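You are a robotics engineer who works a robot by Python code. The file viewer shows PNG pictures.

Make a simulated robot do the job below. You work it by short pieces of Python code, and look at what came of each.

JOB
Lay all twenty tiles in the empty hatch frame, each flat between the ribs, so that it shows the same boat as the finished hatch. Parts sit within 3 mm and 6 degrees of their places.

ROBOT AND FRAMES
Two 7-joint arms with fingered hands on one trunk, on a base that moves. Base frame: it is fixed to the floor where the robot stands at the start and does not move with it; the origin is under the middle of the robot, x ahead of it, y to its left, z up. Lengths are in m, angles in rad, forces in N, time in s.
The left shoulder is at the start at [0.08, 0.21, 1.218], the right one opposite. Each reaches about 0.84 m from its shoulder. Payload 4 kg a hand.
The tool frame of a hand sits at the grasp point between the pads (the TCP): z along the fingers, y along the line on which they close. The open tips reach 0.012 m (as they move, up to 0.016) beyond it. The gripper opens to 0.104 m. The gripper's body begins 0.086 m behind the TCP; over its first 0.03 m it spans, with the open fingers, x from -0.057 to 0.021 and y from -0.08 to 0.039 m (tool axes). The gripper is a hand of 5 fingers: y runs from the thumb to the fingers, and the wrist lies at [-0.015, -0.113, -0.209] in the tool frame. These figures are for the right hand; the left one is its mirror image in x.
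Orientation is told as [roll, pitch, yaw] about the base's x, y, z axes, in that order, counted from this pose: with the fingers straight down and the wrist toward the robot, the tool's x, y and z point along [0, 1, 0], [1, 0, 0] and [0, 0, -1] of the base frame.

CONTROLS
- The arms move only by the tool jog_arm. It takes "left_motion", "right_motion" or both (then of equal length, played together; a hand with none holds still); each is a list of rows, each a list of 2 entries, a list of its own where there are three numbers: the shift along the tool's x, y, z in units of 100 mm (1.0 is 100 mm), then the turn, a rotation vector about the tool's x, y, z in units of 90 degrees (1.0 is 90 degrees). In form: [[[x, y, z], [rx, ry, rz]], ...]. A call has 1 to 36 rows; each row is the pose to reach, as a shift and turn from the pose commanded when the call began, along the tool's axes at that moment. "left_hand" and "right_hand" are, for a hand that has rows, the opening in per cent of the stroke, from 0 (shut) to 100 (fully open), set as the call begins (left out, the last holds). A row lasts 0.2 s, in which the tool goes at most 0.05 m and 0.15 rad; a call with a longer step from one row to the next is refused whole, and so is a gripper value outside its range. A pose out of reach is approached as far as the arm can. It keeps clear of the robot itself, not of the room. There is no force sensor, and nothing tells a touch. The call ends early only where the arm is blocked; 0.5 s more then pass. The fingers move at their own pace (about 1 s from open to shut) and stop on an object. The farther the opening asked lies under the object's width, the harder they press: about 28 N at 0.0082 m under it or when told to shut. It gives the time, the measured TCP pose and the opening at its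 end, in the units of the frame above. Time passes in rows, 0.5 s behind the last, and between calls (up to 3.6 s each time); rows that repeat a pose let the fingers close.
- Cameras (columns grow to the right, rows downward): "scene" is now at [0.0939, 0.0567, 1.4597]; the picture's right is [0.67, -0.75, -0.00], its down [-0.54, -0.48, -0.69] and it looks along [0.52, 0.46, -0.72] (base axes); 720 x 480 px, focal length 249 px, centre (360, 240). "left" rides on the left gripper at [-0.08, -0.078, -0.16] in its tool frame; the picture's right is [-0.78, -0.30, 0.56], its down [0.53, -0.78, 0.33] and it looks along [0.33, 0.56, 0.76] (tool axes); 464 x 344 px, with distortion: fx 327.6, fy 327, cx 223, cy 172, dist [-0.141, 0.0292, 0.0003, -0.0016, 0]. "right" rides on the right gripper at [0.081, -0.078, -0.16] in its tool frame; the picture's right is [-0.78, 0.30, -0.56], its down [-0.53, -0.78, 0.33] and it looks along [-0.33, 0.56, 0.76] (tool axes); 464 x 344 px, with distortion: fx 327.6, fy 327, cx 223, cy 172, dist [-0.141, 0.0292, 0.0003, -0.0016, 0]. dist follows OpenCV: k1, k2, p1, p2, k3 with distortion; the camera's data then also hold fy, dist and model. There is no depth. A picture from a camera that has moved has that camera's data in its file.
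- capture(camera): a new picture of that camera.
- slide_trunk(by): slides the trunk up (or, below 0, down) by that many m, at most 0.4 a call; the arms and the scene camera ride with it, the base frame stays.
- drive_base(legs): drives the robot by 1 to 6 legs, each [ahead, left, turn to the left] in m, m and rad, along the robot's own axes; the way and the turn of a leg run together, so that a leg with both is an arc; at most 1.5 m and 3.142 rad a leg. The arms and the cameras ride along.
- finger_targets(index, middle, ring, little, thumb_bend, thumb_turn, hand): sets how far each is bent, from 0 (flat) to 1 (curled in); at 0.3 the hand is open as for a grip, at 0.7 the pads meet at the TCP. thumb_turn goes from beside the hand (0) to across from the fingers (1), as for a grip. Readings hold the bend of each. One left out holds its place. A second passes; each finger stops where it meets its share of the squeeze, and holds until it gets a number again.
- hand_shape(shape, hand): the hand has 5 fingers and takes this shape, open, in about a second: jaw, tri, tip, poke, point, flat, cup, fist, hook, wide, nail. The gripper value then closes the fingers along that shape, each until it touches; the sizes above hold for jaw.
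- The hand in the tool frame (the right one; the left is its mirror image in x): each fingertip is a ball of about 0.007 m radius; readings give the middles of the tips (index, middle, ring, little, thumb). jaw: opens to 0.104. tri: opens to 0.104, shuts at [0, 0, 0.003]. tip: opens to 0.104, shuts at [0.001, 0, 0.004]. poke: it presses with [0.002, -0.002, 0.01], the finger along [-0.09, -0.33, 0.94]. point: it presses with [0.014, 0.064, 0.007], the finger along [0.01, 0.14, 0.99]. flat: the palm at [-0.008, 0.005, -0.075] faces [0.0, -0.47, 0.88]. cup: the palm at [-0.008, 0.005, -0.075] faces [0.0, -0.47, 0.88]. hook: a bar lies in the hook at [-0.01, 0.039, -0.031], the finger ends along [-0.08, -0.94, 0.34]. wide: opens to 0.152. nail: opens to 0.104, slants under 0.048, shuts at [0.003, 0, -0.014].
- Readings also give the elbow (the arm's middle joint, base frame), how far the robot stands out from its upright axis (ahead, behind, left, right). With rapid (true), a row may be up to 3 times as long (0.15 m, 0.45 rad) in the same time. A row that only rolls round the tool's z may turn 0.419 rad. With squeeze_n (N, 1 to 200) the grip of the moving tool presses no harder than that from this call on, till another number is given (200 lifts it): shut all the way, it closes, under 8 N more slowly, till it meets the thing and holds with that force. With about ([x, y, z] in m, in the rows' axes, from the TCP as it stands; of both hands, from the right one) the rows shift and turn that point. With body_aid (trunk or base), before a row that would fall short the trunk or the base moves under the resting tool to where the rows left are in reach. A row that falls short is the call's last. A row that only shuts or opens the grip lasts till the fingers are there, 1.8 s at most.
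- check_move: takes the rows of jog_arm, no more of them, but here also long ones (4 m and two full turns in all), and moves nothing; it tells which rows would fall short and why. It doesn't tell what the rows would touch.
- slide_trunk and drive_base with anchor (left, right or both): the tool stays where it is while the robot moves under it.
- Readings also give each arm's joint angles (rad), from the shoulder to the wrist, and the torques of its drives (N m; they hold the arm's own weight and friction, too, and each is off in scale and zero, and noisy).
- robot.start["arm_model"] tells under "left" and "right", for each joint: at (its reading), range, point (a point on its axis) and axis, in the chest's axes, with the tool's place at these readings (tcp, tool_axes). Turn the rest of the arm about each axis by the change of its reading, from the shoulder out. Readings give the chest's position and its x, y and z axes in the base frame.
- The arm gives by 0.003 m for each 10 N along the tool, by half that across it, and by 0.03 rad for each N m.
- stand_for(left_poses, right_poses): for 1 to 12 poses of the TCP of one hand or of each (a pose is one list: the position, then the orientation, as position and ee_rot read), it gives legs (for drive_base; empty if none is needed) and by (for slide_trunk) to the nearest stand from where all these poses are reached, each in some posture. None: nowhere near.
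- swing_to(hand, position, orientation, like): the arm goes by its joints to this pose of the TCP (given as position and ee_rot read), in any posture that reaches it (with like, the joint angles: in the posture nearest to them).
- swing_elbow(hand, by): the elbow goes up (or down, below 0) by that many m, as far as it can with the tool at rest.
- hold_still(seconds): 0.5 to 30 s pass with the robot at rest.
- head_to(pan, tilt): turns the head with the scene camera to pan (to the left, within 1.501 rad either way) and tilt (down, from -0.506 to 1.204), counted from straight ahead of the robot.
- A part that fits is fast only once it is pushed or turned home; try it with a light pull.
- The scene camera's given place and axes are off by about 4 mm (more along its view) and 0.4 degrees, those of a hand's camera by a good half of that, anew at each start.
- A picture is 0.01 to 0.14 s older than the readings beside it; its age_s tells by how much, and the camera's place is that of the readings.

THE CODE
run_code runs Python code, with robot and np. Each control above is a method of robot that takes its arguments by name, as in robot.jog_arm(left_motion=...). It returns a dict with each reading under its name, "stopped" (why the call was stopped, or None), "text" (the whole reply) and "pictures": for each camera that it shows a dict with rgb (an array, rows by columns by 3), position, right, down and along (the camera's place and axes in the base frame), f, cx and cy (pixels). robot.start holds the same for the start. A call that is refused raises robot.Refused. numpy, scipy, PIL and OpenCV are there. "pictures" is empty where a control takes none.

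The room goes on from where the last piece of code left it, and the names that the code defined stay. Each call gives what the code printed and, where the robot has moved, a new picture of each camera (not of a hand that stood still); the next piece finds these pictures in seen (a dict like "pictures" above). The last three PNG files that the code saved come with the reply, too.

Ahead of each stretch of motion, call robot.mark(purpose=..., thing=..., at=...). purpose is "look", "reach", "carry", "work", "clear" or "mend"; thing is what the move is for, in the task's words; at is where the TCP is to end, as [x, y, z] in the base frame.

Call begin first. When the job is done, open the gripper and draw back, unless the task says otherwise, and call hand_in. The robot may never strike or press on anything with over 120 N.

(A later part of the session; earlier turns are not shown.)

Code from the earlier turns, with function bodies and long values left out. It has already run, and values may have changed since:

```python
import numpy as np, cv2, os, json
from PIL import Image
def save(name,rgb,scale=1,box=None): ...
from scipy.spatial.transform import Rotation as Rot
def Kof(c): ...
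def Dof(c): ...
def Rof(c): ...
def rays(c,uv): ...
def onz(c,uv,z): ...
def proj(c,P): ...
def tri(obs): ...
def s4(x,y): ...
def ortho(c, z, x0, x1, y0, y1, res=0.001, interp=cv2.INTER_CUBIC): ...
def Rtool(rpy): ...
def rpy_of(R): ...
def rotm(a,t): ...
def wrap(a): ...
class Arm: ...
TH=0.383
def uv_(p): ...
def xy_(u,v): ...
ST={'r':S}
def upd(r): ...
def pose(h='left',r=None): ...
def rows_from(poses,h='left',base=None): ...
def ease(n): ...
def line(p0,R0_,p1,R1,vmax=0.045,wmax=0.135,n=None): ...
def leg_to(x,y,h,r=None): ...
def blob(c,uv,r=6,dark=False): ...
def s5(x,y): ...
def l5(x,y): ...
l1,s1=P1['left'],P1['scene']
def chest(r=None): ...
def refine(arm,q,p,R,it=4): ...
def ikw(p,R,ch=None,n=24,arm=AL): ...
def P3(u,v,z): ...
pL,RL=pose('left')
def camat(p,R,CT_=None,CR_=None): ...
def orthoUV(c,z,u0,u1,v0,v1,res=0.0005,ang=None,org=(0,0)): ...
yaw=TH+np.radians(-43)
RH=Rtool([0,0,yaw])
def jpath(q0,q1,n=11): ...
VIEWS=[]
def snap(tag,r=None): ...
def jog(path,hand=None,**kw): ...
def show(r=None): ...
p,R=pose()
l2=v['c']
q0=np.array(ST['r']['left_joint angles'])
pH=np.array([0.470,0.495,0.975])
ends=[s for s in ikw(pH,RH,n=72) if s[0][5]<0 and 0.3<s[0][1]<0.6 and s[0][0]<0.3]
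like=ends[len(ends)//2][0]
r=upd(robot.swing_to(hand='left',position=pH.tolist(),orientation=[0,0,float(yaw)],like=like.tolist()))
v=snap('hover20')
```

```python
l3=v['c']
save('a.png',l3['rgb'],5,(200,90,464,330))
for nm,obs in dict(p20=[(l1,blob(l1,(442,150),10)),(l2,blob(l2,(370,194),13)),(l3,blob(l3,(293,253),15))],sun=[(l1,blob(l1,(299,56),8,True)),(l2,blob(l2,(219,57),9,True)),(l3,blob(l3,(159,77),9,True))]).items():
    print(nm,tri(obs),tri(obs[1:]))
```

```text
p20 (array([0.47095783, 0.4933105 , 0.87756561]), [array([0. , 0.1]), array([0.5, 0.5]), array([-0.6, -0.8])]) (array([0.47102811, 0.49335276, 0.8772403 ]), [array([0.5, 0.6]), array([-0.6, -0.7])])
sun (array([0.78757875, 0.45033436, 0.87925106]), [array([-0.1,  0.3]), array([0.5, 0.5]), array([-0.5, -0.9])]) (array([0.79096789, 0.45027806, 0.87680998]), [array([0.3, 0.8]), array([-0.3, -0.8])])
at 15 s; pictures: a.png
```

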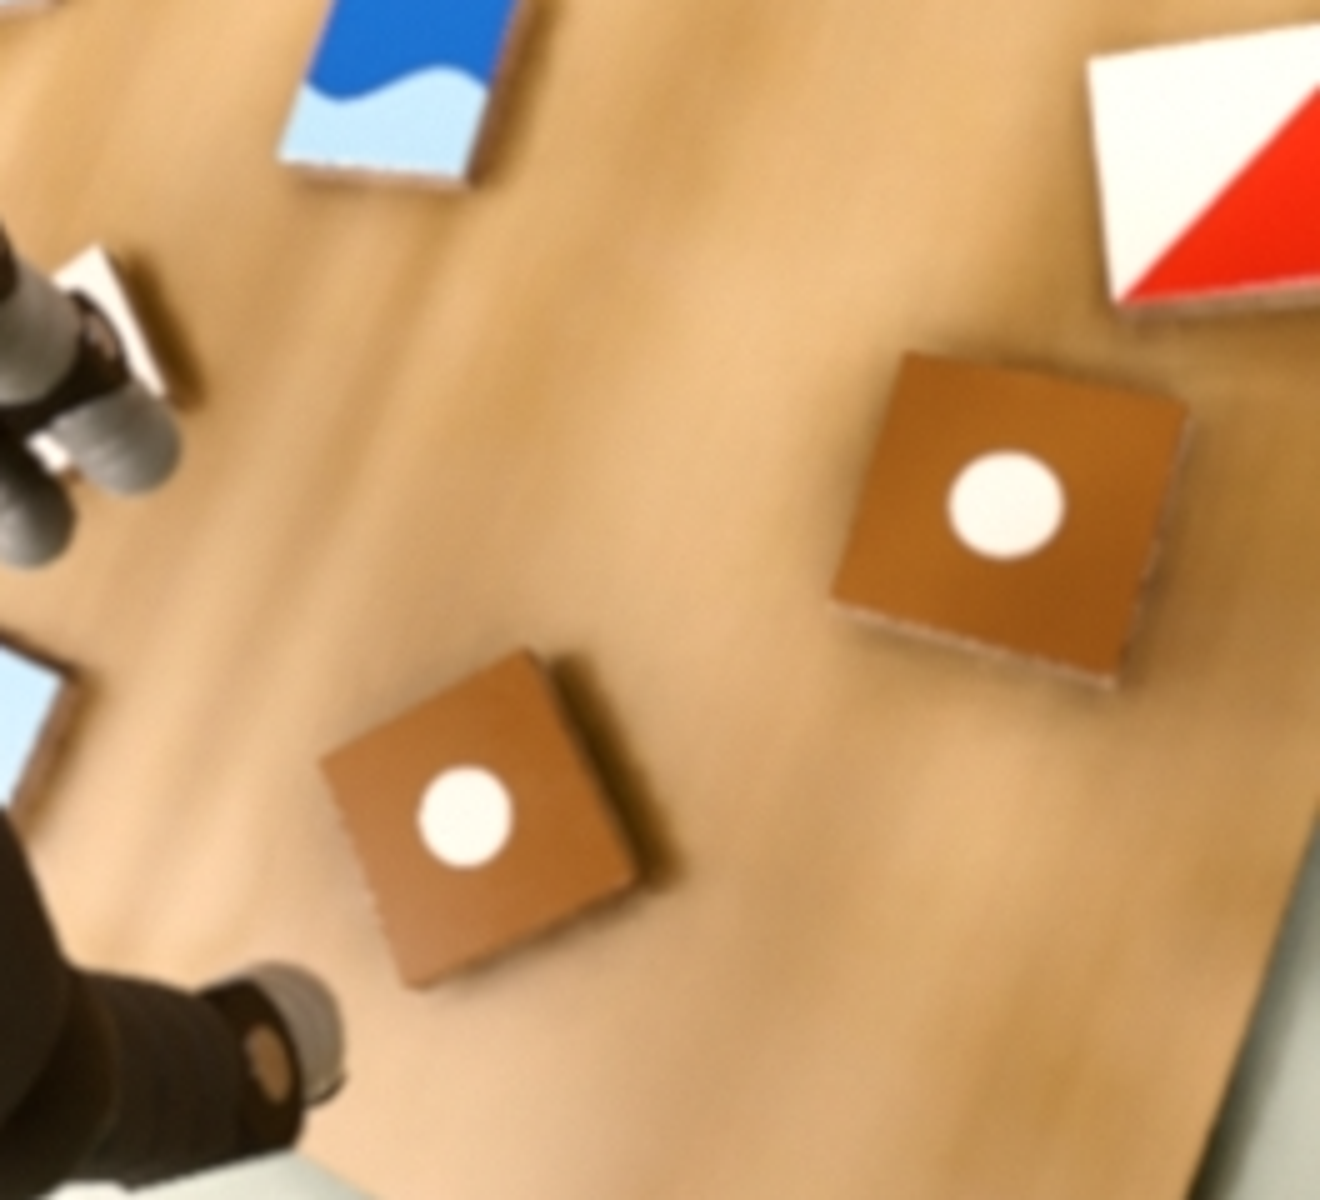

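```python
from scipy import ndimage as ndi, optimize as opt
def prep(c):
    if '_sp' not in c:
        im=np.asarray(c['rgb'],float)
        c['_sp']=[ndi.spline_filter(ndi.gaussian_filter(im[...,k],0.5),3) for k in range(3)]
    return c['_sp']
def samp(c,uv):
    sp=prep(c);co=[uv[...,1].ravel(),uv[...,0].ravel()]
    return np.stack([ndi.map_coordinates(s,co,order=3,prefilter=False,mode='nearest').reshape(uv.shape[:-1]) for s in sp],-1)
def tool2px(P): return proj(camat(np.zeros(3),np.eye(3)),P)
def handmask(r,grow=3):
    m=np.zeros((344,464),np.uint8)
    cv2.fillPoly(m,[np.array([(0,198),(50,158),(108,113),(140,113),(190,124),(203,140),(165,170),(160,195),(162,215),(195,245),(215,283),(230,290),(225,328),(190,335),(170,325),(120,298),(98,344),(0,344)])],1)
    ft=np.array(r['left_fingertips']);t=tool2px(ft)
    for k,root,rad in ((0,(172,138),15),(1,(165,160),14),(4,(185,297),19)):
        cv2.line(m,tuple(int(round(x)) for x in t[k]),root,1,2*rad)
    return cv2.dilate(m,np.ones((2*grow+1,2*grow+1),np.uint8))>0
TS=0.042;TT=0.006
def tile_edges(kind,s=None,n=14):
    # local frame: returns points, tangents, edge id; pattern: 'tri' has its colour at corner (+,+)
    h=(s or TS)/2;t=np.linspace(-0.88,0.88,n);P=[];T=[];I=[]
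    for k,(nx,ny) in enumerate(((1,0),(0,1),(-1,0),(0,-1))):
        for a in t: P.append((h*(nx-ny*a),h*(ny+nx*a),0));T.append((-ny,nx,0));I.append(k)
    if kind in('red','green','purple'):
        for a in t*0.9: P.append((h*a,-h*a,0));T.append((.7071,-.7071,0));I.append(4)
    return np.array(P),np.array(T),np.array(I)
def disc_edges(rad,n=20):
    a=np.arange(n)*2*np.pi/n
    return np.c_[rad*np.cos(a),rad*np.sin(a),0*a],np.c_[-np.sin(a),np.cos(a),0*a],np.full(n,5)
def Rz(a): return rotm([0,0,1],a)
def find_edges(c,P,T,w,mask=None,along=1.2):
    uv=proj(c,P);tg=proj(c,P+T*1e-4)-uv;tg/=np.linalg.norm(tg,axis=1)[:,None];nr=np.c_[tg[:,1],-tg[:,0]]
    st=0.25;s=np.arange(-w-1,w+1+1e-6,st)
    pr=sum(samp(c,uv[:,None]+nr[:,None]*s[None,:,None]+tg[:,None]*a) for a in (-along,0,along))/3
    g=np.linalg.norm(np.gradient(pr,st,axis=1),axis=2)
    pk=np.zeros_like(g,bool);pk[:,1:-1]=(g[:,1:-1]>=g[:,:-2])&(g[:,1:-1]>g[:,2:])
    sc_=np.where(pk,np.sqrt(g)*np.exp(-0.5*(s/(0.6*w))**2),0);j=sc_.argmax(1);i=np.arange(len(P));jj=np.clip(j,1,len(s)-2)
    a,b,d=g[i,jj-1],g[i,jj],g[i,jj+1];off=s[jj]+st*np.clip(0.5*(a-d)/np.minimum(a-2*b+d,-1e-9),-1,1)
    e=uv+nr*off[:,None];H,W=c['rgb'].shape[:2]
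    ok=(sc_[i,j]>0)&(np.abs(off)<=w)&(b>4)&(uv[:,0]>3)&(uv[:,0]<W-4)&(uv[:,1]>3)&(uv[:,1]<H-4)
    if mask is not None: ok&=~mask[np.clip(uv[:,1].round().astype(int),0,H-1),np.clip(uv[:,0].round().astype(int),0,W-1)]
    return e,nr,np.where(ok,np.minimum(b/20,1),0)
def fit_model(c,f,x0,mask=None,ws=(4,3,2,1.5),wt=None,prior=None,fs=0.3):
    x=np.array(x0,float)
    for w in ws:
        P,T=f(x);e,nr,W=find_edges(c,P,T,w,mask)
        if wt is not None: W=W*wt
        def res(x):
            r_=((proj(c,f(x)[0])-e)*nr).sum(1)*W
            return r_ if prior is None else np.r_[r_,prior(x)]
        s=opt.least_squares(res,x,loss='soft_l1' if w>2 else 'cauchy',f_scale=fs,x_scale=1e-3,diff_step=None);x=s.x
    r_=((proj(c,f(x)[0])-e)*nr).sum(1)
    return x,dict(res=r_,W=W,e=e,rms=float(np.sqrt((W*np.minimum(r_**2,1)).sum()/max(W.sum(),1e-9))),n=int((W>0).sum()),J=s.jac)
def coarse(c,f,x0,rng,rot,mask=None,step=0.001):
    im=np.asarray(c['rgb'],float);gx=np.stack([ndi.gaussian_filter(im[...,k],1,order=(0,1)) for k in range(3)],-1);gy=np.stack([ndi.gaussian_filter(im[...,k],1,order=(1,0)) for k in range(3)],-1)
    H,W=im.shape[:2];best=(-1,None);d=np.arange(-rng,rng+1e-9,step);D=np.array([(a,b,0) for a in d for b in d])
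    for da in np.radians(np.arange(-rot,rot+.1,2)):
        x=np.array(x0,float);x[2]+=da;P,T=f(x);uv0=proj(c,P);tg=proj(c,P+T*1e-4)-uv0;tg/=np.linalg.norm(tg,axis=1)[:,None]
        uv=proj(c,(P[None]+D[:,None]).reshape(-1,3)).round().astype(int).reshape(len(D),len(P),2)
        ok=(uv[...,0]>=0)&(uv[...,0]<W)&(uv[...,1]>=0)&(uv[...,1]<H);U=np.clip(uv[...,0],0,W-1);V=np.clip(uv[...,1],0,H-1)
        if mask is not None: ok&=~mask[V,U]
        g=np.linalg.norm(gx[V,U]*tg[None,:,1,None]-gy[V,U]*tg[None,:,0,None],axis=2);sc_=(np.sqrt(g)*ok).sum(1)/np.maximum(ok.sum(1),0.5*len(P))
        k=sc_.argmax()
        if sc_[k]>best[0]: x[:2]+=D[k,:2];best=(sc_[k],x)
    return best[1]
def overlay(c,polys,name,scale=5,box=None,pts=None,pad=25):
    uv=[proj(c,P) for P in polys]
    if box is None:
        a=np.vstack(uv);box=(int(max(a[:,0].min()-pad,0)),int(max(a[:,1].min()-pad,0)),int(min(a[:,0].max()+pad,c['rgb'].shape[1])),int(min(a[:,1].max()+pad,c['rgb'].shape[0])))
    im=cv2.resize(np.ascontiguousarray(c['rgb'][box[1]:box[3],box[0]:box[2]]).astype(np.uint8),None,fx=scale,fy=scale,interpolation=cv2.INTER_CUBIC)
    cols=[(0,255,0),(255,0,255),(0,255,255),(255,0,0)]
    for k,u in enumerate(uv):
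        for p in ((u-box[:2]+.5)*scale-.5): cv2.circle(im,(int(p[0]*16),int(p[1]*16)),16,cols[k%4],-1,cv2.LINE_AA,4)
    if name: Image.fromarray(im).save(name)
    return im
ZT=0.8775
def tile_f(kind,z,free=False):
    def f(x):
        P,T,I=tile_edges(kind,x[3] if free else None);R=Rz(x[2]);return P@R.T+[x[0],x[1],z],T@R.T
    return f
msk=handmask(v['r']);polys=[]
for nm,c,px,a in (('p20',l3,(293,253),47),('p19',l3,(401,190),0),('w11',l3,(280,106),0),('w12',l2,(267,191),0),('wh10',l2,(283,129),47),('w11',l2,(345,77),0),('p20',l2,(370,194),47)):
    p=onz(c,px,ZT)[0];f=tile_f(nm,ZT,True);x=coarse(c,f,[p[0],p[1],TH+np.radians(a),0.042],0.003,6,msk)
    x,inf=fit_model(c,f,x,msk,ws=(2,1.5,1.5));print(nm,np.round(x,4),round(np.degrees(x[2]-TH),1),round(inf['rms'],2),inf['n'])
    if c is l3:
        P=f(x)[0];polys+=[P,P-[0,0,0.006]]
overlay(l3,polys,'a.png',6,pad=10)
im=l3['rgb'].copy();im[msk]=im[msk]*0.6+np.array([100,0,0]);save('b.png',im,1.5)
```

```text
p20 [0.47   0.4929 1.1824 0.0424] 45.8 0.44 56
p19 [0.4367 0.4018 0.3854 0.0422] 0.1 0.25 56
w11 [0.5807 0.3964 0.4313 0.0425] 2.8 0.23 56
w12 [0.5661 0.5589 0.3459 0.0427] -2.1 0.41 56
wh10 [0.6058 0.4885 1.2321 0.0439] 48.6 0.1 56
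w11 [0.5826 0.3955 0.4271 0.0429] 2.5 0.2 56
p20 [0.4723 0.4928 1.1911 0.0416] 46.3 0.26 56
at 15 s; pictures: a.png, b.png
```

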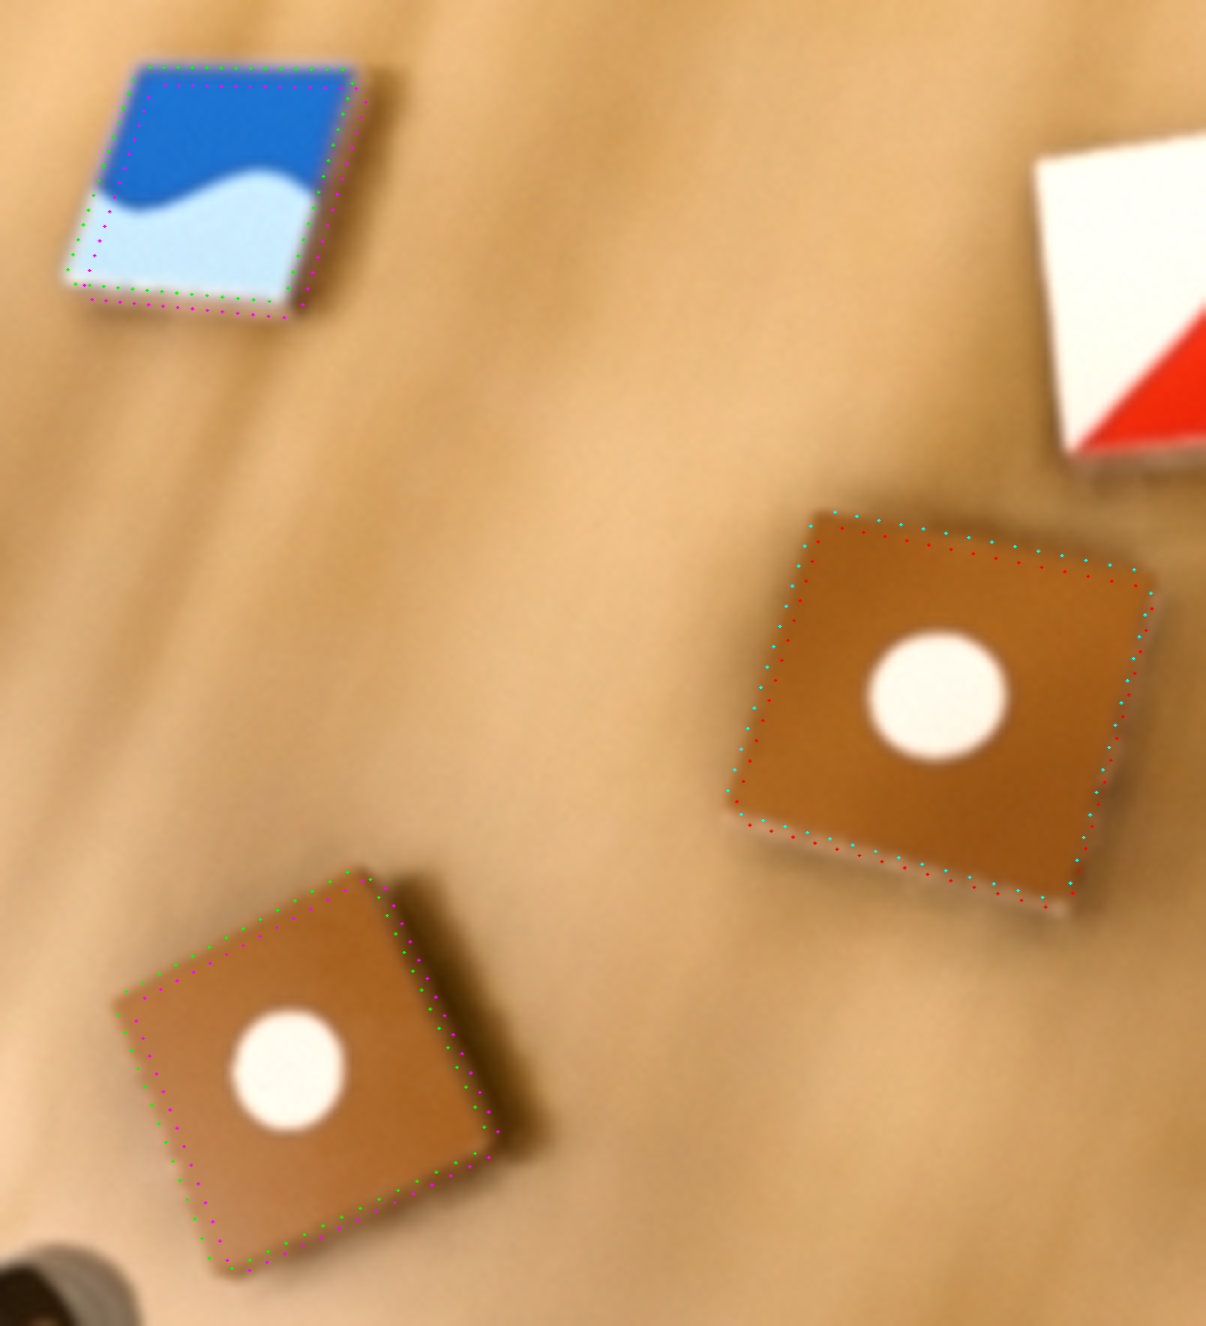

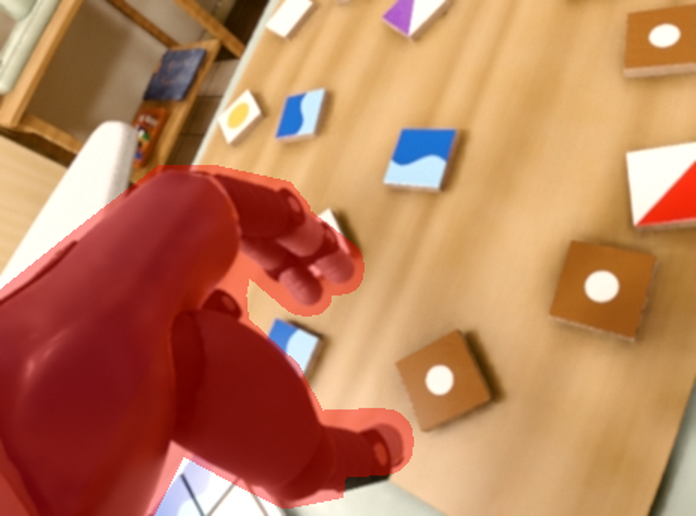

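```python
yaw=TH+np.radians(46-90);RH=Rtool([0,0,yaw])
p,R=pose()
r=jog(line(p,R,np.array([0.4708,0.4932,0.905]),RH,vmax=0.03),hand=55);show();print(r['left_fingertips'])
v=snap('low20');l4=v['c']
ft=np.array(r['left_fingertips'])
a=np.arange(40)*2*np.pi/40;polys=[]
for k in (0,1,4):
    C=v['p']+v['R']@ft[k];d=C-l4['position'];d/=np.linalg.norm(d);e1=np.cross(d,[0,0,1]);e1/=np.linalg.norm(e1);e2=np.cross(d,e1)
    polys.append(C+0.007*(np.cos(a)[:,None]*e1+np.sin(a)[:,None]*e2))
msk=handmask(r);f=tile_f('p',ZT,True);x=coarse(l4,f,[0.4708,0.4932,yaw,0.042],0.003,4,msk);x,inf=fit_model(l4,f,x,msk,ws=(2,1.5,1.5));print(np.round(x,4),np.degrees(x[2]-TH),inf['rms'])
print(onz(l4,blob(l4,proj(l4,[x[0],x[1],ZT])[0],19),ZT))
P=f(x)[0]
overlay(l4,polys+[P,P-[0,0,0.007]],'a.png',7,pad=15);
```

```text
t 16.6 pos [0.4731, 0.4927, 0.9025] rot [0.0, -0.004, -0.383] gap 0.0567 q [-1.489, 0.267, 1.778, 1.96, -0.045, -1.281, -0.365] elbow [0.0919, 0.5511, 1.0005] chest [-0.0165, 0.4594, 1.288]
[[-0.0094, 0.036, 0.0044], [0.0078, 0.0357, 0.0047], [0.0253, -0.0074, -0.0553], [0.0359, -0.0083, -0.0621], [0.0002, -0.0356, 0.0021]]
[ 0.4744  0.4771 -0.4792  0.0189] -49.39843515852277 0.37316908635084634
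[[0.46799754 0.49423742 0.8775    ]]
at 17 s; pictures: scene, left, a.png
```

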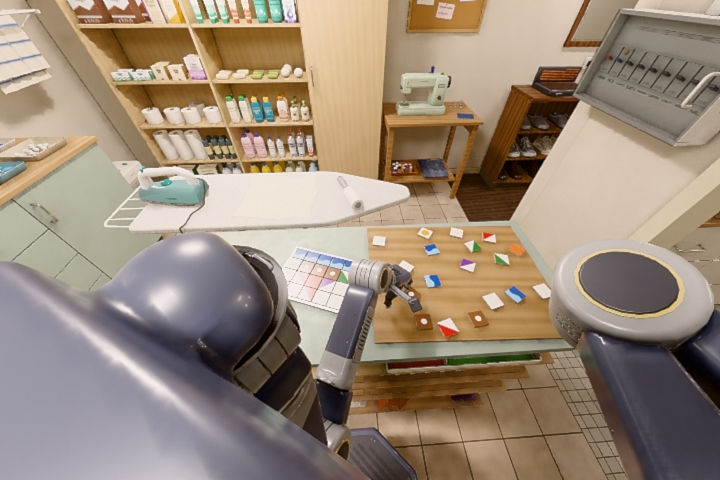

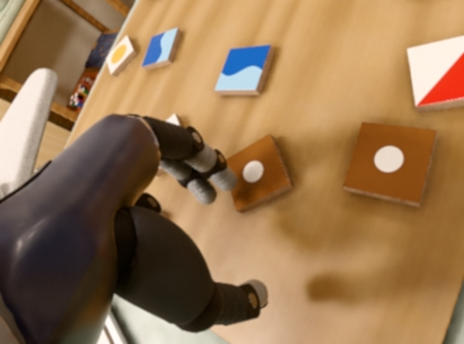

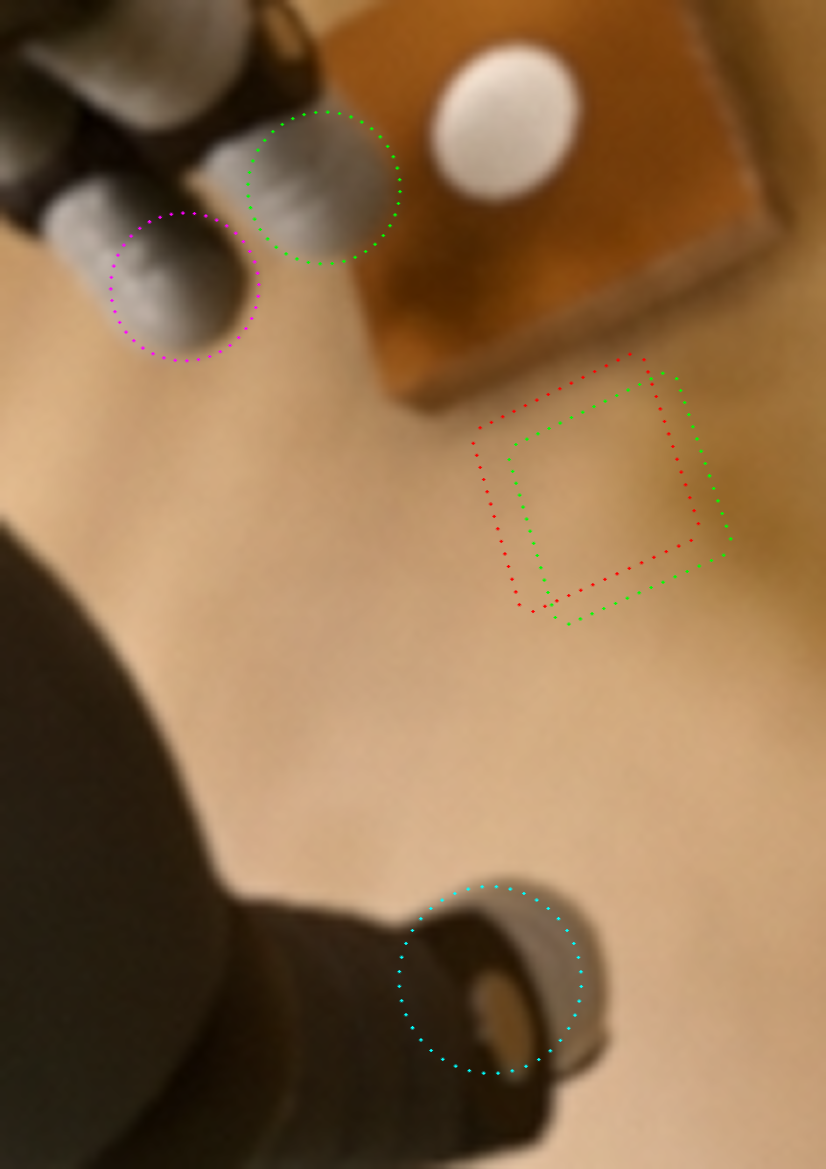

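```python
print('pred p19',proj(l4,[0.4367,0.4018,ZT]),'w11',proj(l4,[0.5807,0.3964,ZT]),'p20',proj(l4,[0.4708,0.4932,ZT]),'sun',proj(l4,[0.7876,0.4503,ZT]))
print(onz(l4,[blob(l4,(253,171),17),blob(l4,(389,159),20),blob(l4,(120,55),9,True)],ZT))
print(l4['age_s'],l4['position'],l4['along'])
c=robot.capture(camera='left');print(c['text']);l5_=c['pictures']['left'];print(l5_['position'],l5_['age_s'])
save('a.png',np.hstack([l4['rgb'],l5_['rgb']]),1.6)
save('b.png',seen['scene']['rgb'],6,(340,240,500,350))
```

```text
pred p19 [[388.72660557 159.27856388]] w11 [[241.65985923  68.63646786]] p20 [[251.48920043 245.0357873 ]] sun [[119.02951744  54.28792282]]
[[0.50712412 0.45574111 0.8775    ]
 [0.43705897 0.4015748  0.8775    ]
 [0.78514389 0.45035051 0.8775    ]]
0.042 [0.3715 0.4461 1.0614] [ 0.6434  0.1028 -0.7587]
taken
[0.3715 0.4461 1.0614] 0.042
at 17 s; pictures: a.png, b.png
```

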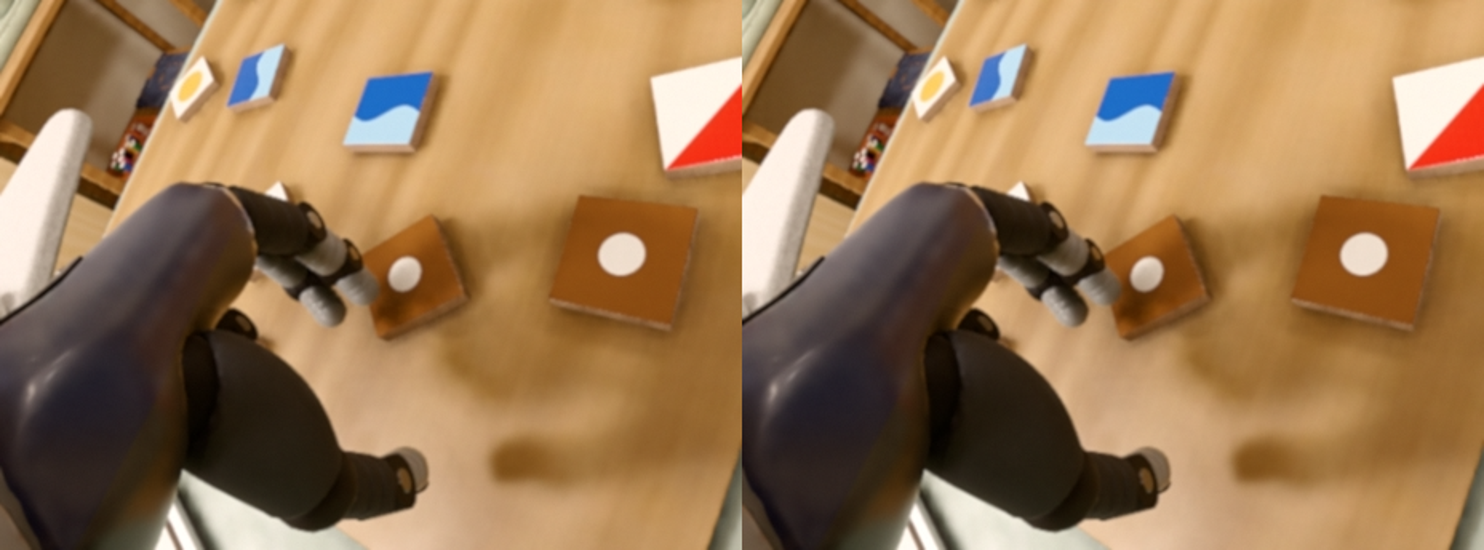

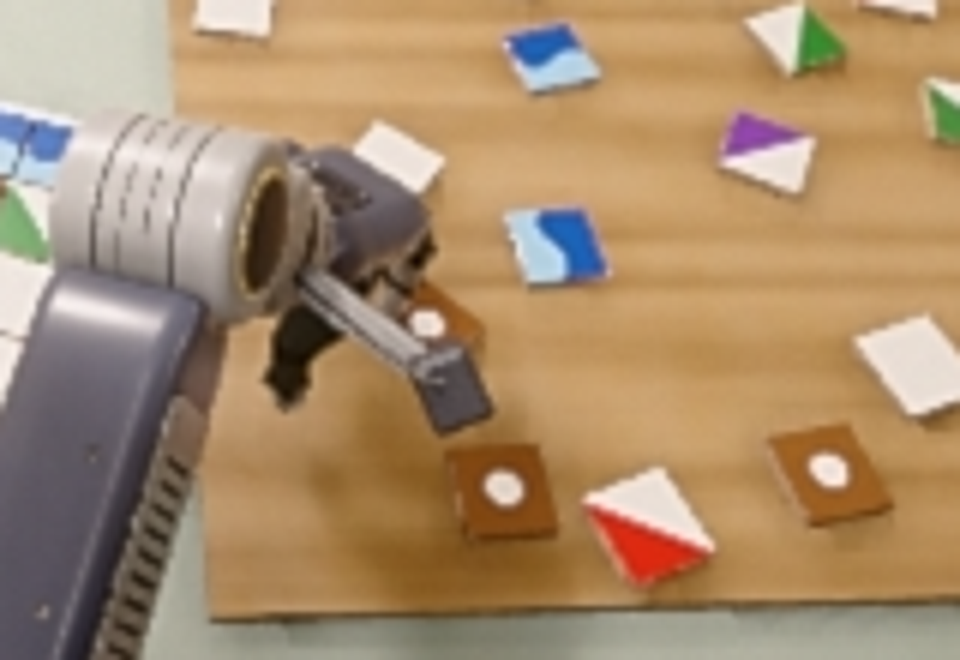

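```python
f=tile_f('p',ZT,True);x=coarse(l4,f,[0.5071,0.4557,yaw,0.042],0.002,44,msk);x,inf=fit_model(l4,f,x,msk,ws=(2,1.5,1.5));print(np.round(x,4),np.degrees(x[2]-TH),inf['rms'])
P=f(x)[0]
overlay(l4,[P,P-[0,0,0.007]],'a.png',8,pad=12)
c=robot.check_move(left_motion=[[[0,0,0],[0,0,0]]]);print(c['text'])
p,R=pose();print(np.round(p+np.array(ST['r']['left_fingertips'])@R.T,4))
print(ST['r']['text'])
```

```text
[ 0.5061  0.4557 -0.4699  0.0424] -48.870252673023295 0.4388984824080332
every row is in reach
left fingertips at the last pose, as now bent (base frame): [[0.501, 0.472, 0.9], [0.507, 0.488, 0.9], [0.474, 0.52, 0.959], [0.477, 0.53, 0.966], [0.438, 0.507, 0.901]]
[[0.503  0.4705 0.8982]
 [0.5091 0.4866 0.8979]
 [0.4755 0.519  0.9578]
 [0.4786 0.5292 0.9646]
 [0.4402 0.5062 0.9003]]
t: 16.6
left_position: [0.4731, 0.4927, 0.9025]
left_ee_rot: [0.0, -0.004, -0.383]
left_finger_gap: 0.0567
left_shape: tri
left_bend: [0.48, 0.48, 0.95, 0.96, 0.48, 1.0]
left_fingertips: [[-0.0094, 0.036, 0.0044], [0.0078, 0.0357, 0.0047], [0.0253, -0.0074, -0.0553], [0.0359, -0.0083, -0.0621], [0.0002, -0.0356, 0.0021]]
left_joint angles: [-1.489, 0.267, 1.778, 1.96, -0.045, -1.281, -0.365]
left_joint torques: [0.62, 2.76, 0.09, 4.52, 0.14, 0.6, -0.05]
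left_elbow: [0.0919, 0.5511, 1.0005]
right_position: [0.1658, 0.0526, 1.169]
right_ee_rot: [0.002, -0.003, -0.399]
right_finger_gap: 0.1039
right_shape: jaw
right_bend: [0.3, 0.3, 0.3, 0.3, 0.3, 0.97]
right_fingertips: [[0.0057, 0.0581, 0.0027], [-0.0105, 0.059, 0.0034], [-0.0279, 0.0581, 0.0001], [-0.0436, 0.057, -0.0188], [0.0, -0.0598, 0.0021]]
right_joint angles: [-0.524, 1.731, 1.108, 2.358, -1.365, -1.939, -1.726]
right_joint torques: [1.4, 9.16, -3.85, -1.75, 0.7, -0.28, 0.08]
right_elbow: [0.2654, 0.2874, 1.3283]
left joints allow a turn about the tool's z of: [1.396, -3.665]
trunk travel left (down, up): [-0.663, 0.177]
robot x, y, heading: [-0.0157, 0.4605, -0.411]
stands out: [0.508, 0.27, 0.286, 0.365]
chest position: [-0.0165, 0.4594, 1.288]
chest axes: [[0.9208, -0.39, -0.002], [0.39, 0.9208, 0.0001], [0.0019, -0.0008, 1.0]]
head pan, tilt: [0.73, 0.805]
at 17 s; pictures: scene, a.png
```

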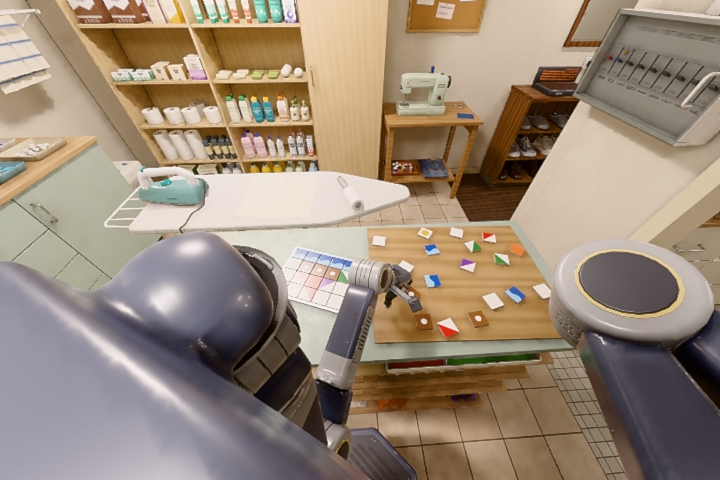

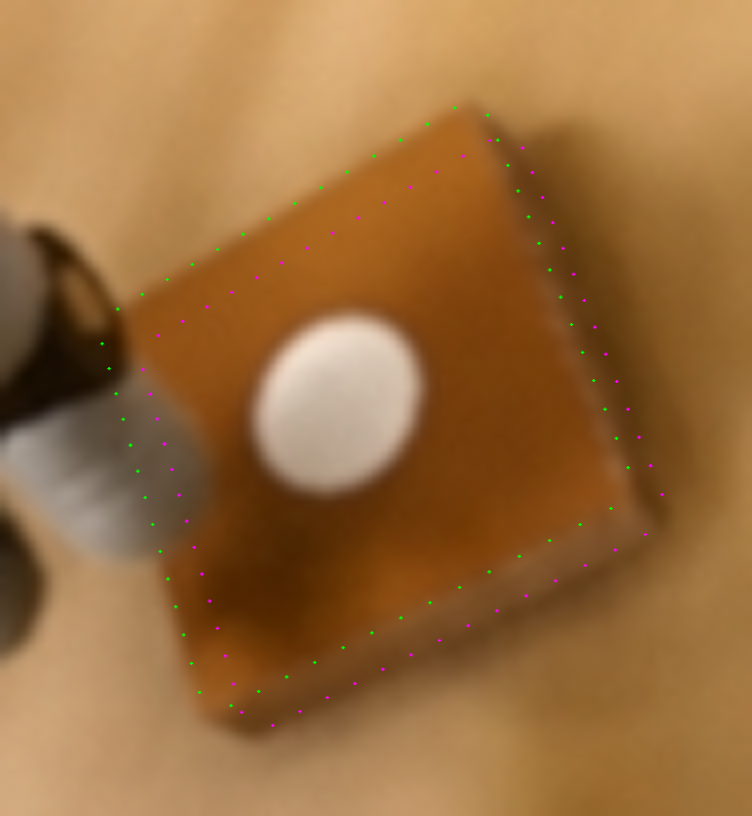

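```python
vh=VIEWS[-2];RHo=Rtool([0,0,TH+np.radians(-43)])
tp=np.array([0.4708,0.4932,0.905])
CMD=[np.array([0.470,0.495,0.975])+RHo@vh['R'].T@(tp-vh['p']),RHo@vh['R'].T@RH]
print(np.round(CMD[0]+np.array(ST['r']['left_fingertips'])@CMD[1].T,4))
def go(path,hand=None,**kw):
    rows=rows_from(path,base=CMD)
    if hand is not None: kw['left_hand']=float(hand)
    r=upd(robot.jog_arm(left_motion=rows,**kw));CMD[0],CMD[1]=path[-1][0].copy(),path[-1][1].copy()
    p,R=pose();e=(p-CMD[0])*1000;er=Rot.from_matrix(R@CMD[1].T).as_rotvec()*1000
    print('t',r['t'],'err mm',np.round(e,1),'mrad',np.round(er),'gap',r['left_finger_gap'],'q',np.round(r['left_joint angles'],2))
    return r
yaw=TH+np.radians(-47);RH=Rtool([0,0,yaw])
robot.mark(purpose='reach',thing='porthole tile',at=[0.507,0.456,0.883])
r=go(line(*CMD,np.array([0.507,0.4557,0.905]),RH,vmax=0.02))
v=snap('low20b');l4=v['c'];msk=handmask(r)
f=tile_f('p',ZT,True);x=coarse(l4,f,[0.507,0.4557,yaw,0.042],0.003,4,msk);x,inf=fit_model(l4,f,x,msk,ws=(2,1.5,1.5));print(np.round(x,4),np.degrees(x[2]-TH),inf['rms'])
print(onz(l4,blob(l4,proj(l4,[x[0],x[1],ZT])[0],19),ZT),v['p'])
P=f(x)[0]
overlay(l4,[P,P-[0,0,0.007]],'a.png',7,pad=30);
```

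```text
[[0.5009 0.4714 0.8998]
 [0.5071 0.4874 0.8994]
 [0.4735 0.5201 0.9591]
 [0.4766 0.5303 0.9659]
 [0.4382 0.5073 0.9016]]
t 18.0 err mm [-0.2 -1.2  1. ] mrad [ 0. -2.  2.] gap 0.0564 q [-1.08  0.37  1.35  1.81 -0.12 -1.28 -0.41]
[ 0.5112  0.4525 -0.4726  0.0428] -49.02102702152603 0.3353293228455965
[[0.51150963 0.45294983 0.8775    ]] [0.5068 0.4545 0.906 ]
at 18 s; pictures: scene, left, a.png
```

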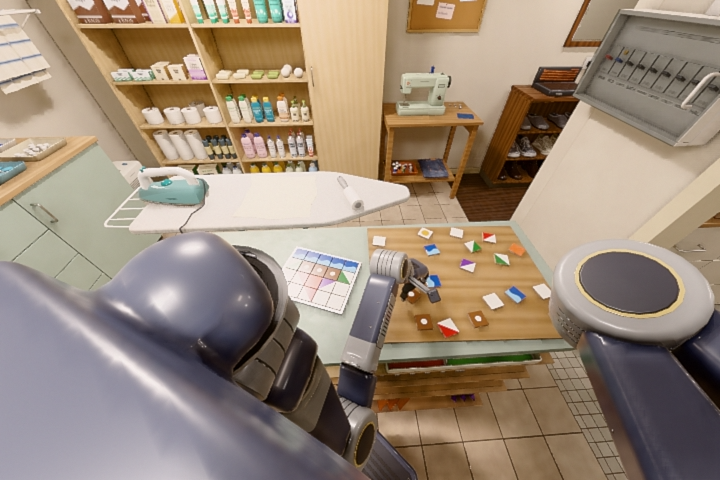

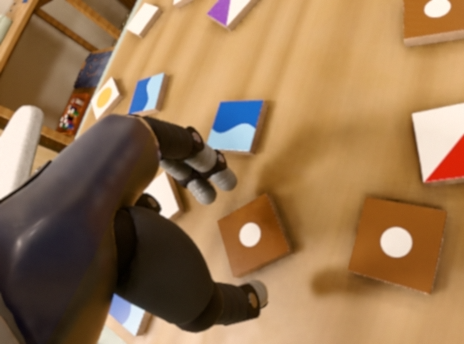

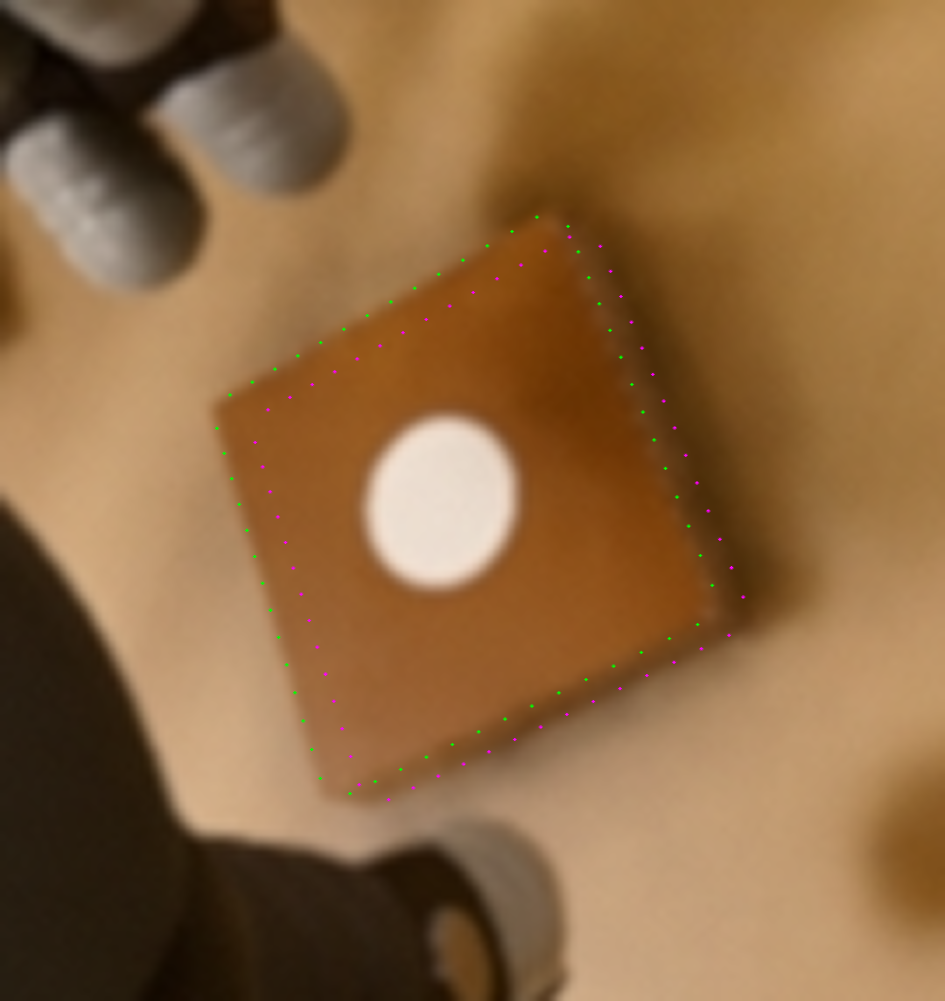

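```python
print(onz(l4,[blob(l4,(396,242),21),blob(l4,(437,8),7),blob(l4,(103,98),9,True)],ZT))
print(tri([(VIEWS[-2]['c'],blob(VIEWS[-2]['c'],(389,159),20)),(l4,blob(l4,(396,242),21)),(l3,blob(l3,(401,190),17))]))
print(ST['r']['left_fingertips'])
```

```text
[[0.43692228 0.40325054 0.8775    ]
 [0.49343437 0.26117523 0.8775    ]
 [0.78904353 0.45259407 0.8775    ]]
(array([0.43534513, 0.40308188, 0.88311141]), [array([-0.6, -0. ]), array([ 1.5, -0.2]), array([-0.6,  0.2])])
[[-0.0094, 0.036, 0.0044], [0.0078, 0.0357, 0.0047], [0.0253, -0.0074, -0.0553], [0.0359, -0.0083, -0.0621], [0.0002, -0.0356, 0.0021]]
at 18 s; pictures: none, as the robot has not moved
```

```python
tp=np.array([0.5114,0.4528,ZT]);yaw=TH+np.radians(-48.5);RH=Rtool([0,0,yaw])
d=tp-v['p'];tgt=CMD[0]+d;tgt[2]=0.880
mid=tgt.copy();mid[2]=0.897
r=go([(mid,RH)]+line(mid,RH,tgt,RH,n=3))
print(r['left_position'],r['left_fingertips'],r['left_joint torques'])
def tile_in_tool(v,kind,x0,size=0.042,msk=None,show_=None,rng=0.003,rot=4):
    c=camat(np.zeros(3),np.eye(3));c['rgb']=v['c']['rgb']
    return c
v=snap('touch1');c=v['c'];msk=handmask(r,1)
def disc_fit(c,P0,rad0,z):
    def f(x):
        P,T,I=disc_edges(x[2],32);return P+[x[0],x[1],z],T
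    return fit_model(c,f,[P0[0],P0[1],rad0],None,ws=(4,2,1.5))
for vv in VIEWS[-2:]:
    c=vv['c'];b=disc_fit(c,onz(c,blob(c,proj(c,tp)[0],19),ZT)[0],0.008,ZT)[0];b2=disc_fit(c,onz(c,blob(c,proj(c,[0.4369,0.4025,ZT])[0],22),ZT)[0],0.008,ZT)[0]
    print(np.round(b,5),np.round(b2,5),np.linalg.norm(b[:2]-b2[:2]))
f=tile_f('p',ZT,True);x,inf=fit_model(c,f,[b[0],b[1],yaw,0.042],msk,ws=(2,1.5,1.5));print(np.round(x,4),np.degrees(x[2]-TH),inf['rms'])
P=f(x)[0]
overlay(c,[P,P-[0,0,0.007]],'a.png',7,pad=30);
```

```text
t 19.0 err mm [-1.7 -0.9 -0.5] mrad [ 0. -1.  2.] gap 0.0564 q [-1.08  0.33  1.36  1.74 -0.07 -1.2  -0.43]
[0.5099, 0.4531, 0.8795] [[-0.0094, 0.036, 0.0044], [0.0093, 0.0347, 0.0043], [0.0253, -0.0074, -0.0553], [0.0359, -0.0083, -0.0621], [0.0002, -0.0356, 0.0021]] [0.45, 4.94, -0.29, 3.58, 0.11, 0.23, -0.01]
[0.51165 0.45288 0.00802] [0.437   0.40326 0.008  ] 0.08963883579021119
[0.51123 0.45254 0.008  ] [0.43651 0.40285 0.00799] 0.08972901582689712
[ 0.511   0.4526 -0.4828  0.0421] -49.607634444673366 0.39631344716684946
at 19 s; pictures: scene, left, a.png
```

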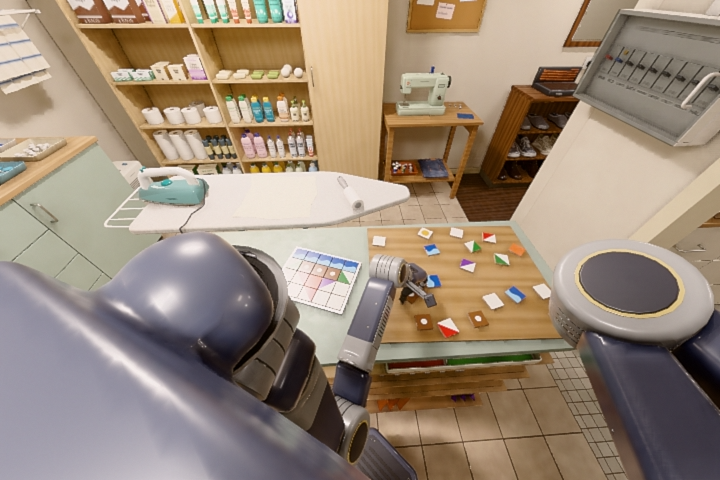

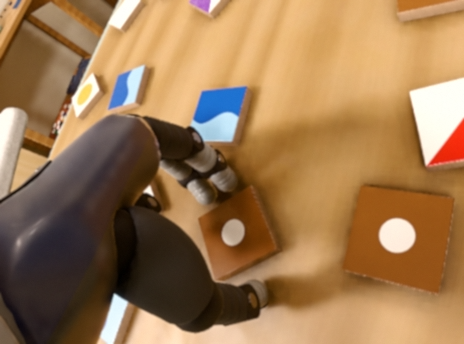

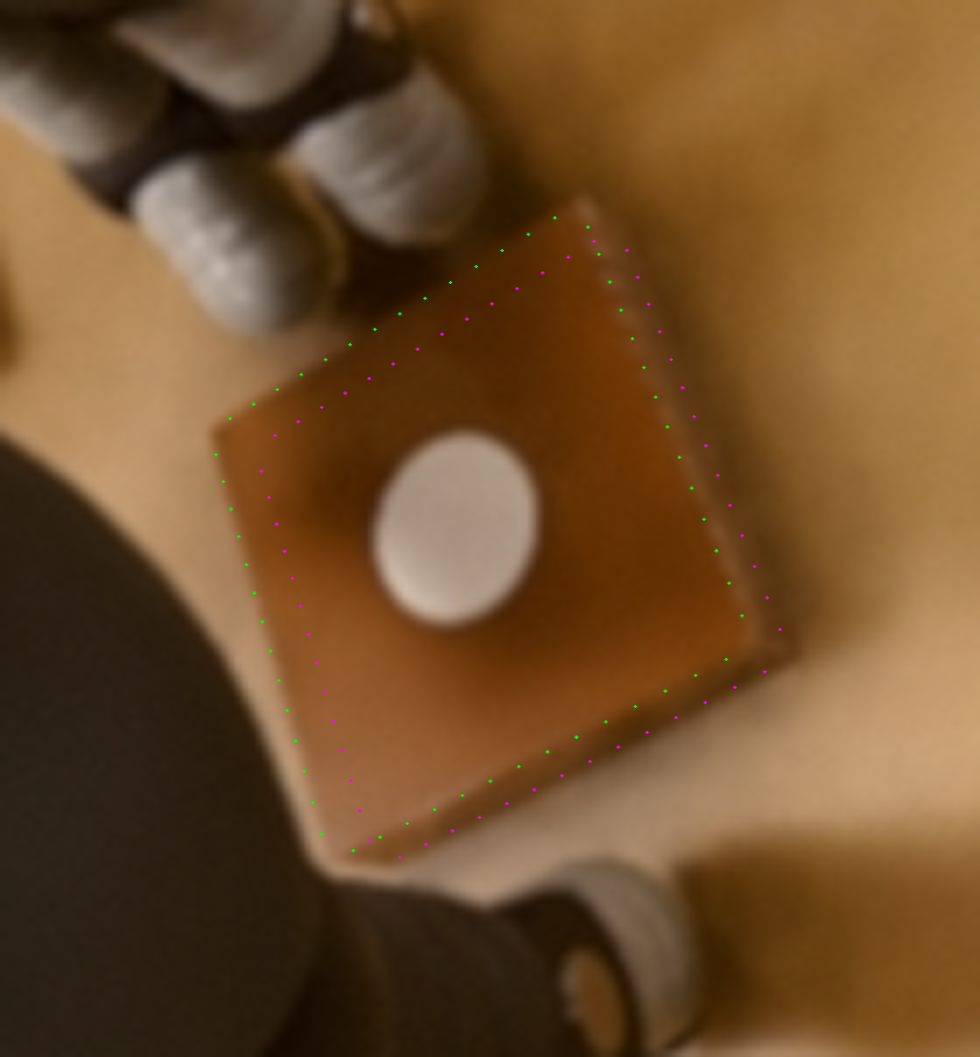

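```python
A=VIEWS[-2]['c']['rgb'];B=VIEWS[-1]['c']['rgb']
save('a.png',np.vstack([np.hstack([A[140:215,170:250],B[140:215,170:250]]),np.hstack([A[265:335,200:280],B[265:335,200:280]])]),8)
# side-face profile of the blue tile and the near porthole
def side_profile(c,x,edge,z,zs=np.arange(-0.004,0.0141,0.0005),s=0.042,rng=(-0.6,0.6)):
    nx,ny=((1,0),(0,1),(-1,0),(0,-1))[edge];a=np.linspace(*rng,15);h=s/2
    P=np.c_[h*(nx-ny*a),h*(ny+nx*a),0*a]@Rz(x[2]).T+[x[0],x[1],z]
    return zs,np.array([samp(c,proj(c,P-[0,0,d])).mean(0) for d in zs])
c=VIEWS[-1]['c'];f=tile_f('w',ZT,True);p_=onz(c,(221,115),ZT)[0]
xw=coarse(c,f,[p_[0],p_[1],TH+np.radians(2.5),0.042],0.004,2,msk);xw,inf=fit_model(c,f,xw,msk,ws=(2,1.5,1.5));print(xw)
for e in (2,3):
    zs,pr=side_profile(c,xw,e,ZT,s=xw[3],rng=(-0.7,0.3) if e==3 else (0,0.8));g=np.linalg.norm(np.gradient(pr,axis=0),axis=1);print(e,[(round(a*1000,1),int(b)) for a,b in zip(zs,g)])
P=f(xw)[0];overlay(c,[P,P-[0,0,0.008]],'b.png',10,pad=12);
```

```text
[0.58086748 0.39706958 0.43233501 0.0426033 ]
2 [(np.float64(-4.0), 3), (np.float64(-3.5), 4), (np.float64(-3.0), 7), (np.float64(-2.5), 10), (np.float64(-2.0), 14), (np.float64(-1.5), 17), (np.float64(-1.0), 19), (np.float64(-0.5), 19), (np.float64(0.0), 18), (np.float64(0.5), 16), (np.float64(1.0), 14), (np.float64(1.5), 11), (np.float64(2.0), 8), (np.float64(2.5), 5), (np.float64(3.0), 3), (np.float64(3.5), 2), (np.float64(4.0), 1), (np.float64(4.5), 1), (np.float64(5.0), 1), (np.float64(5.5), 2), (np.float64(6.0), 4), (np.float64(6.5), 5), (np.float64(7.0), 6), (np.float64(7.5), 6), (np.float64(8.0), 5), (np.float64(8.5), 3), (np.float64(9.0), 1), (np.float64(9.5), 3), (np.float64(10.0), 4), (np.float64(10.5), 4), (np.float64(11.0), 4), (np.float64(11.5), 5), (np.float64(12.0), 5), (np.float64(12.5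), 6), (np.float64(13.0), 6), (np.float64(13.5), 7), (np.float64(14.0), 7)]
3 [(np.float64(-4.0), 5), (np.float64(-3.5), 6), (np.float64(-3.0), 8), (np.float64(-2.5), 11), (np.float64(-2.0), 14), (np.float64(-1.5), 16), (np.float64(-1.0), 19), (np.float64(-0.5), 22), (np.float64(0.0), 22), (np.float64(0.5), 21), (np.float64(1.0), 18), (np.float64(1.5), 14), (np.float64(2.0), 10), (np.float64(2.5), 7), (np.float64(3.0), 5), (np.float64(3.5), 3), (np.float64(4.0), 1), (np.float64(4.5), 0), (np.float64(5.0), 0), (np.float64(5.5), 0), (np.float64(6.0), 1), (np.float64(6.5), 1), (np.float64(7.0), 1), (np.float64(7.5), 2), (np.float64(8.0), 2), (np.float64(8.5), 2), (np.float64(9.0), 2), (np.float64(9.5), 2), (np.float64(10.0), 2), (np.float64(10.5), 3), (np.float64(11.0), 3), (np.float64(11.5), 3), (np.float64(12.0), 3), (np.float64(12.5), 3), (np.float64(13.0), 3), (np.float64(13.5), 3), (np.float64(14.0), 3)]
at 19 s; pictures: a.png, b.png
```

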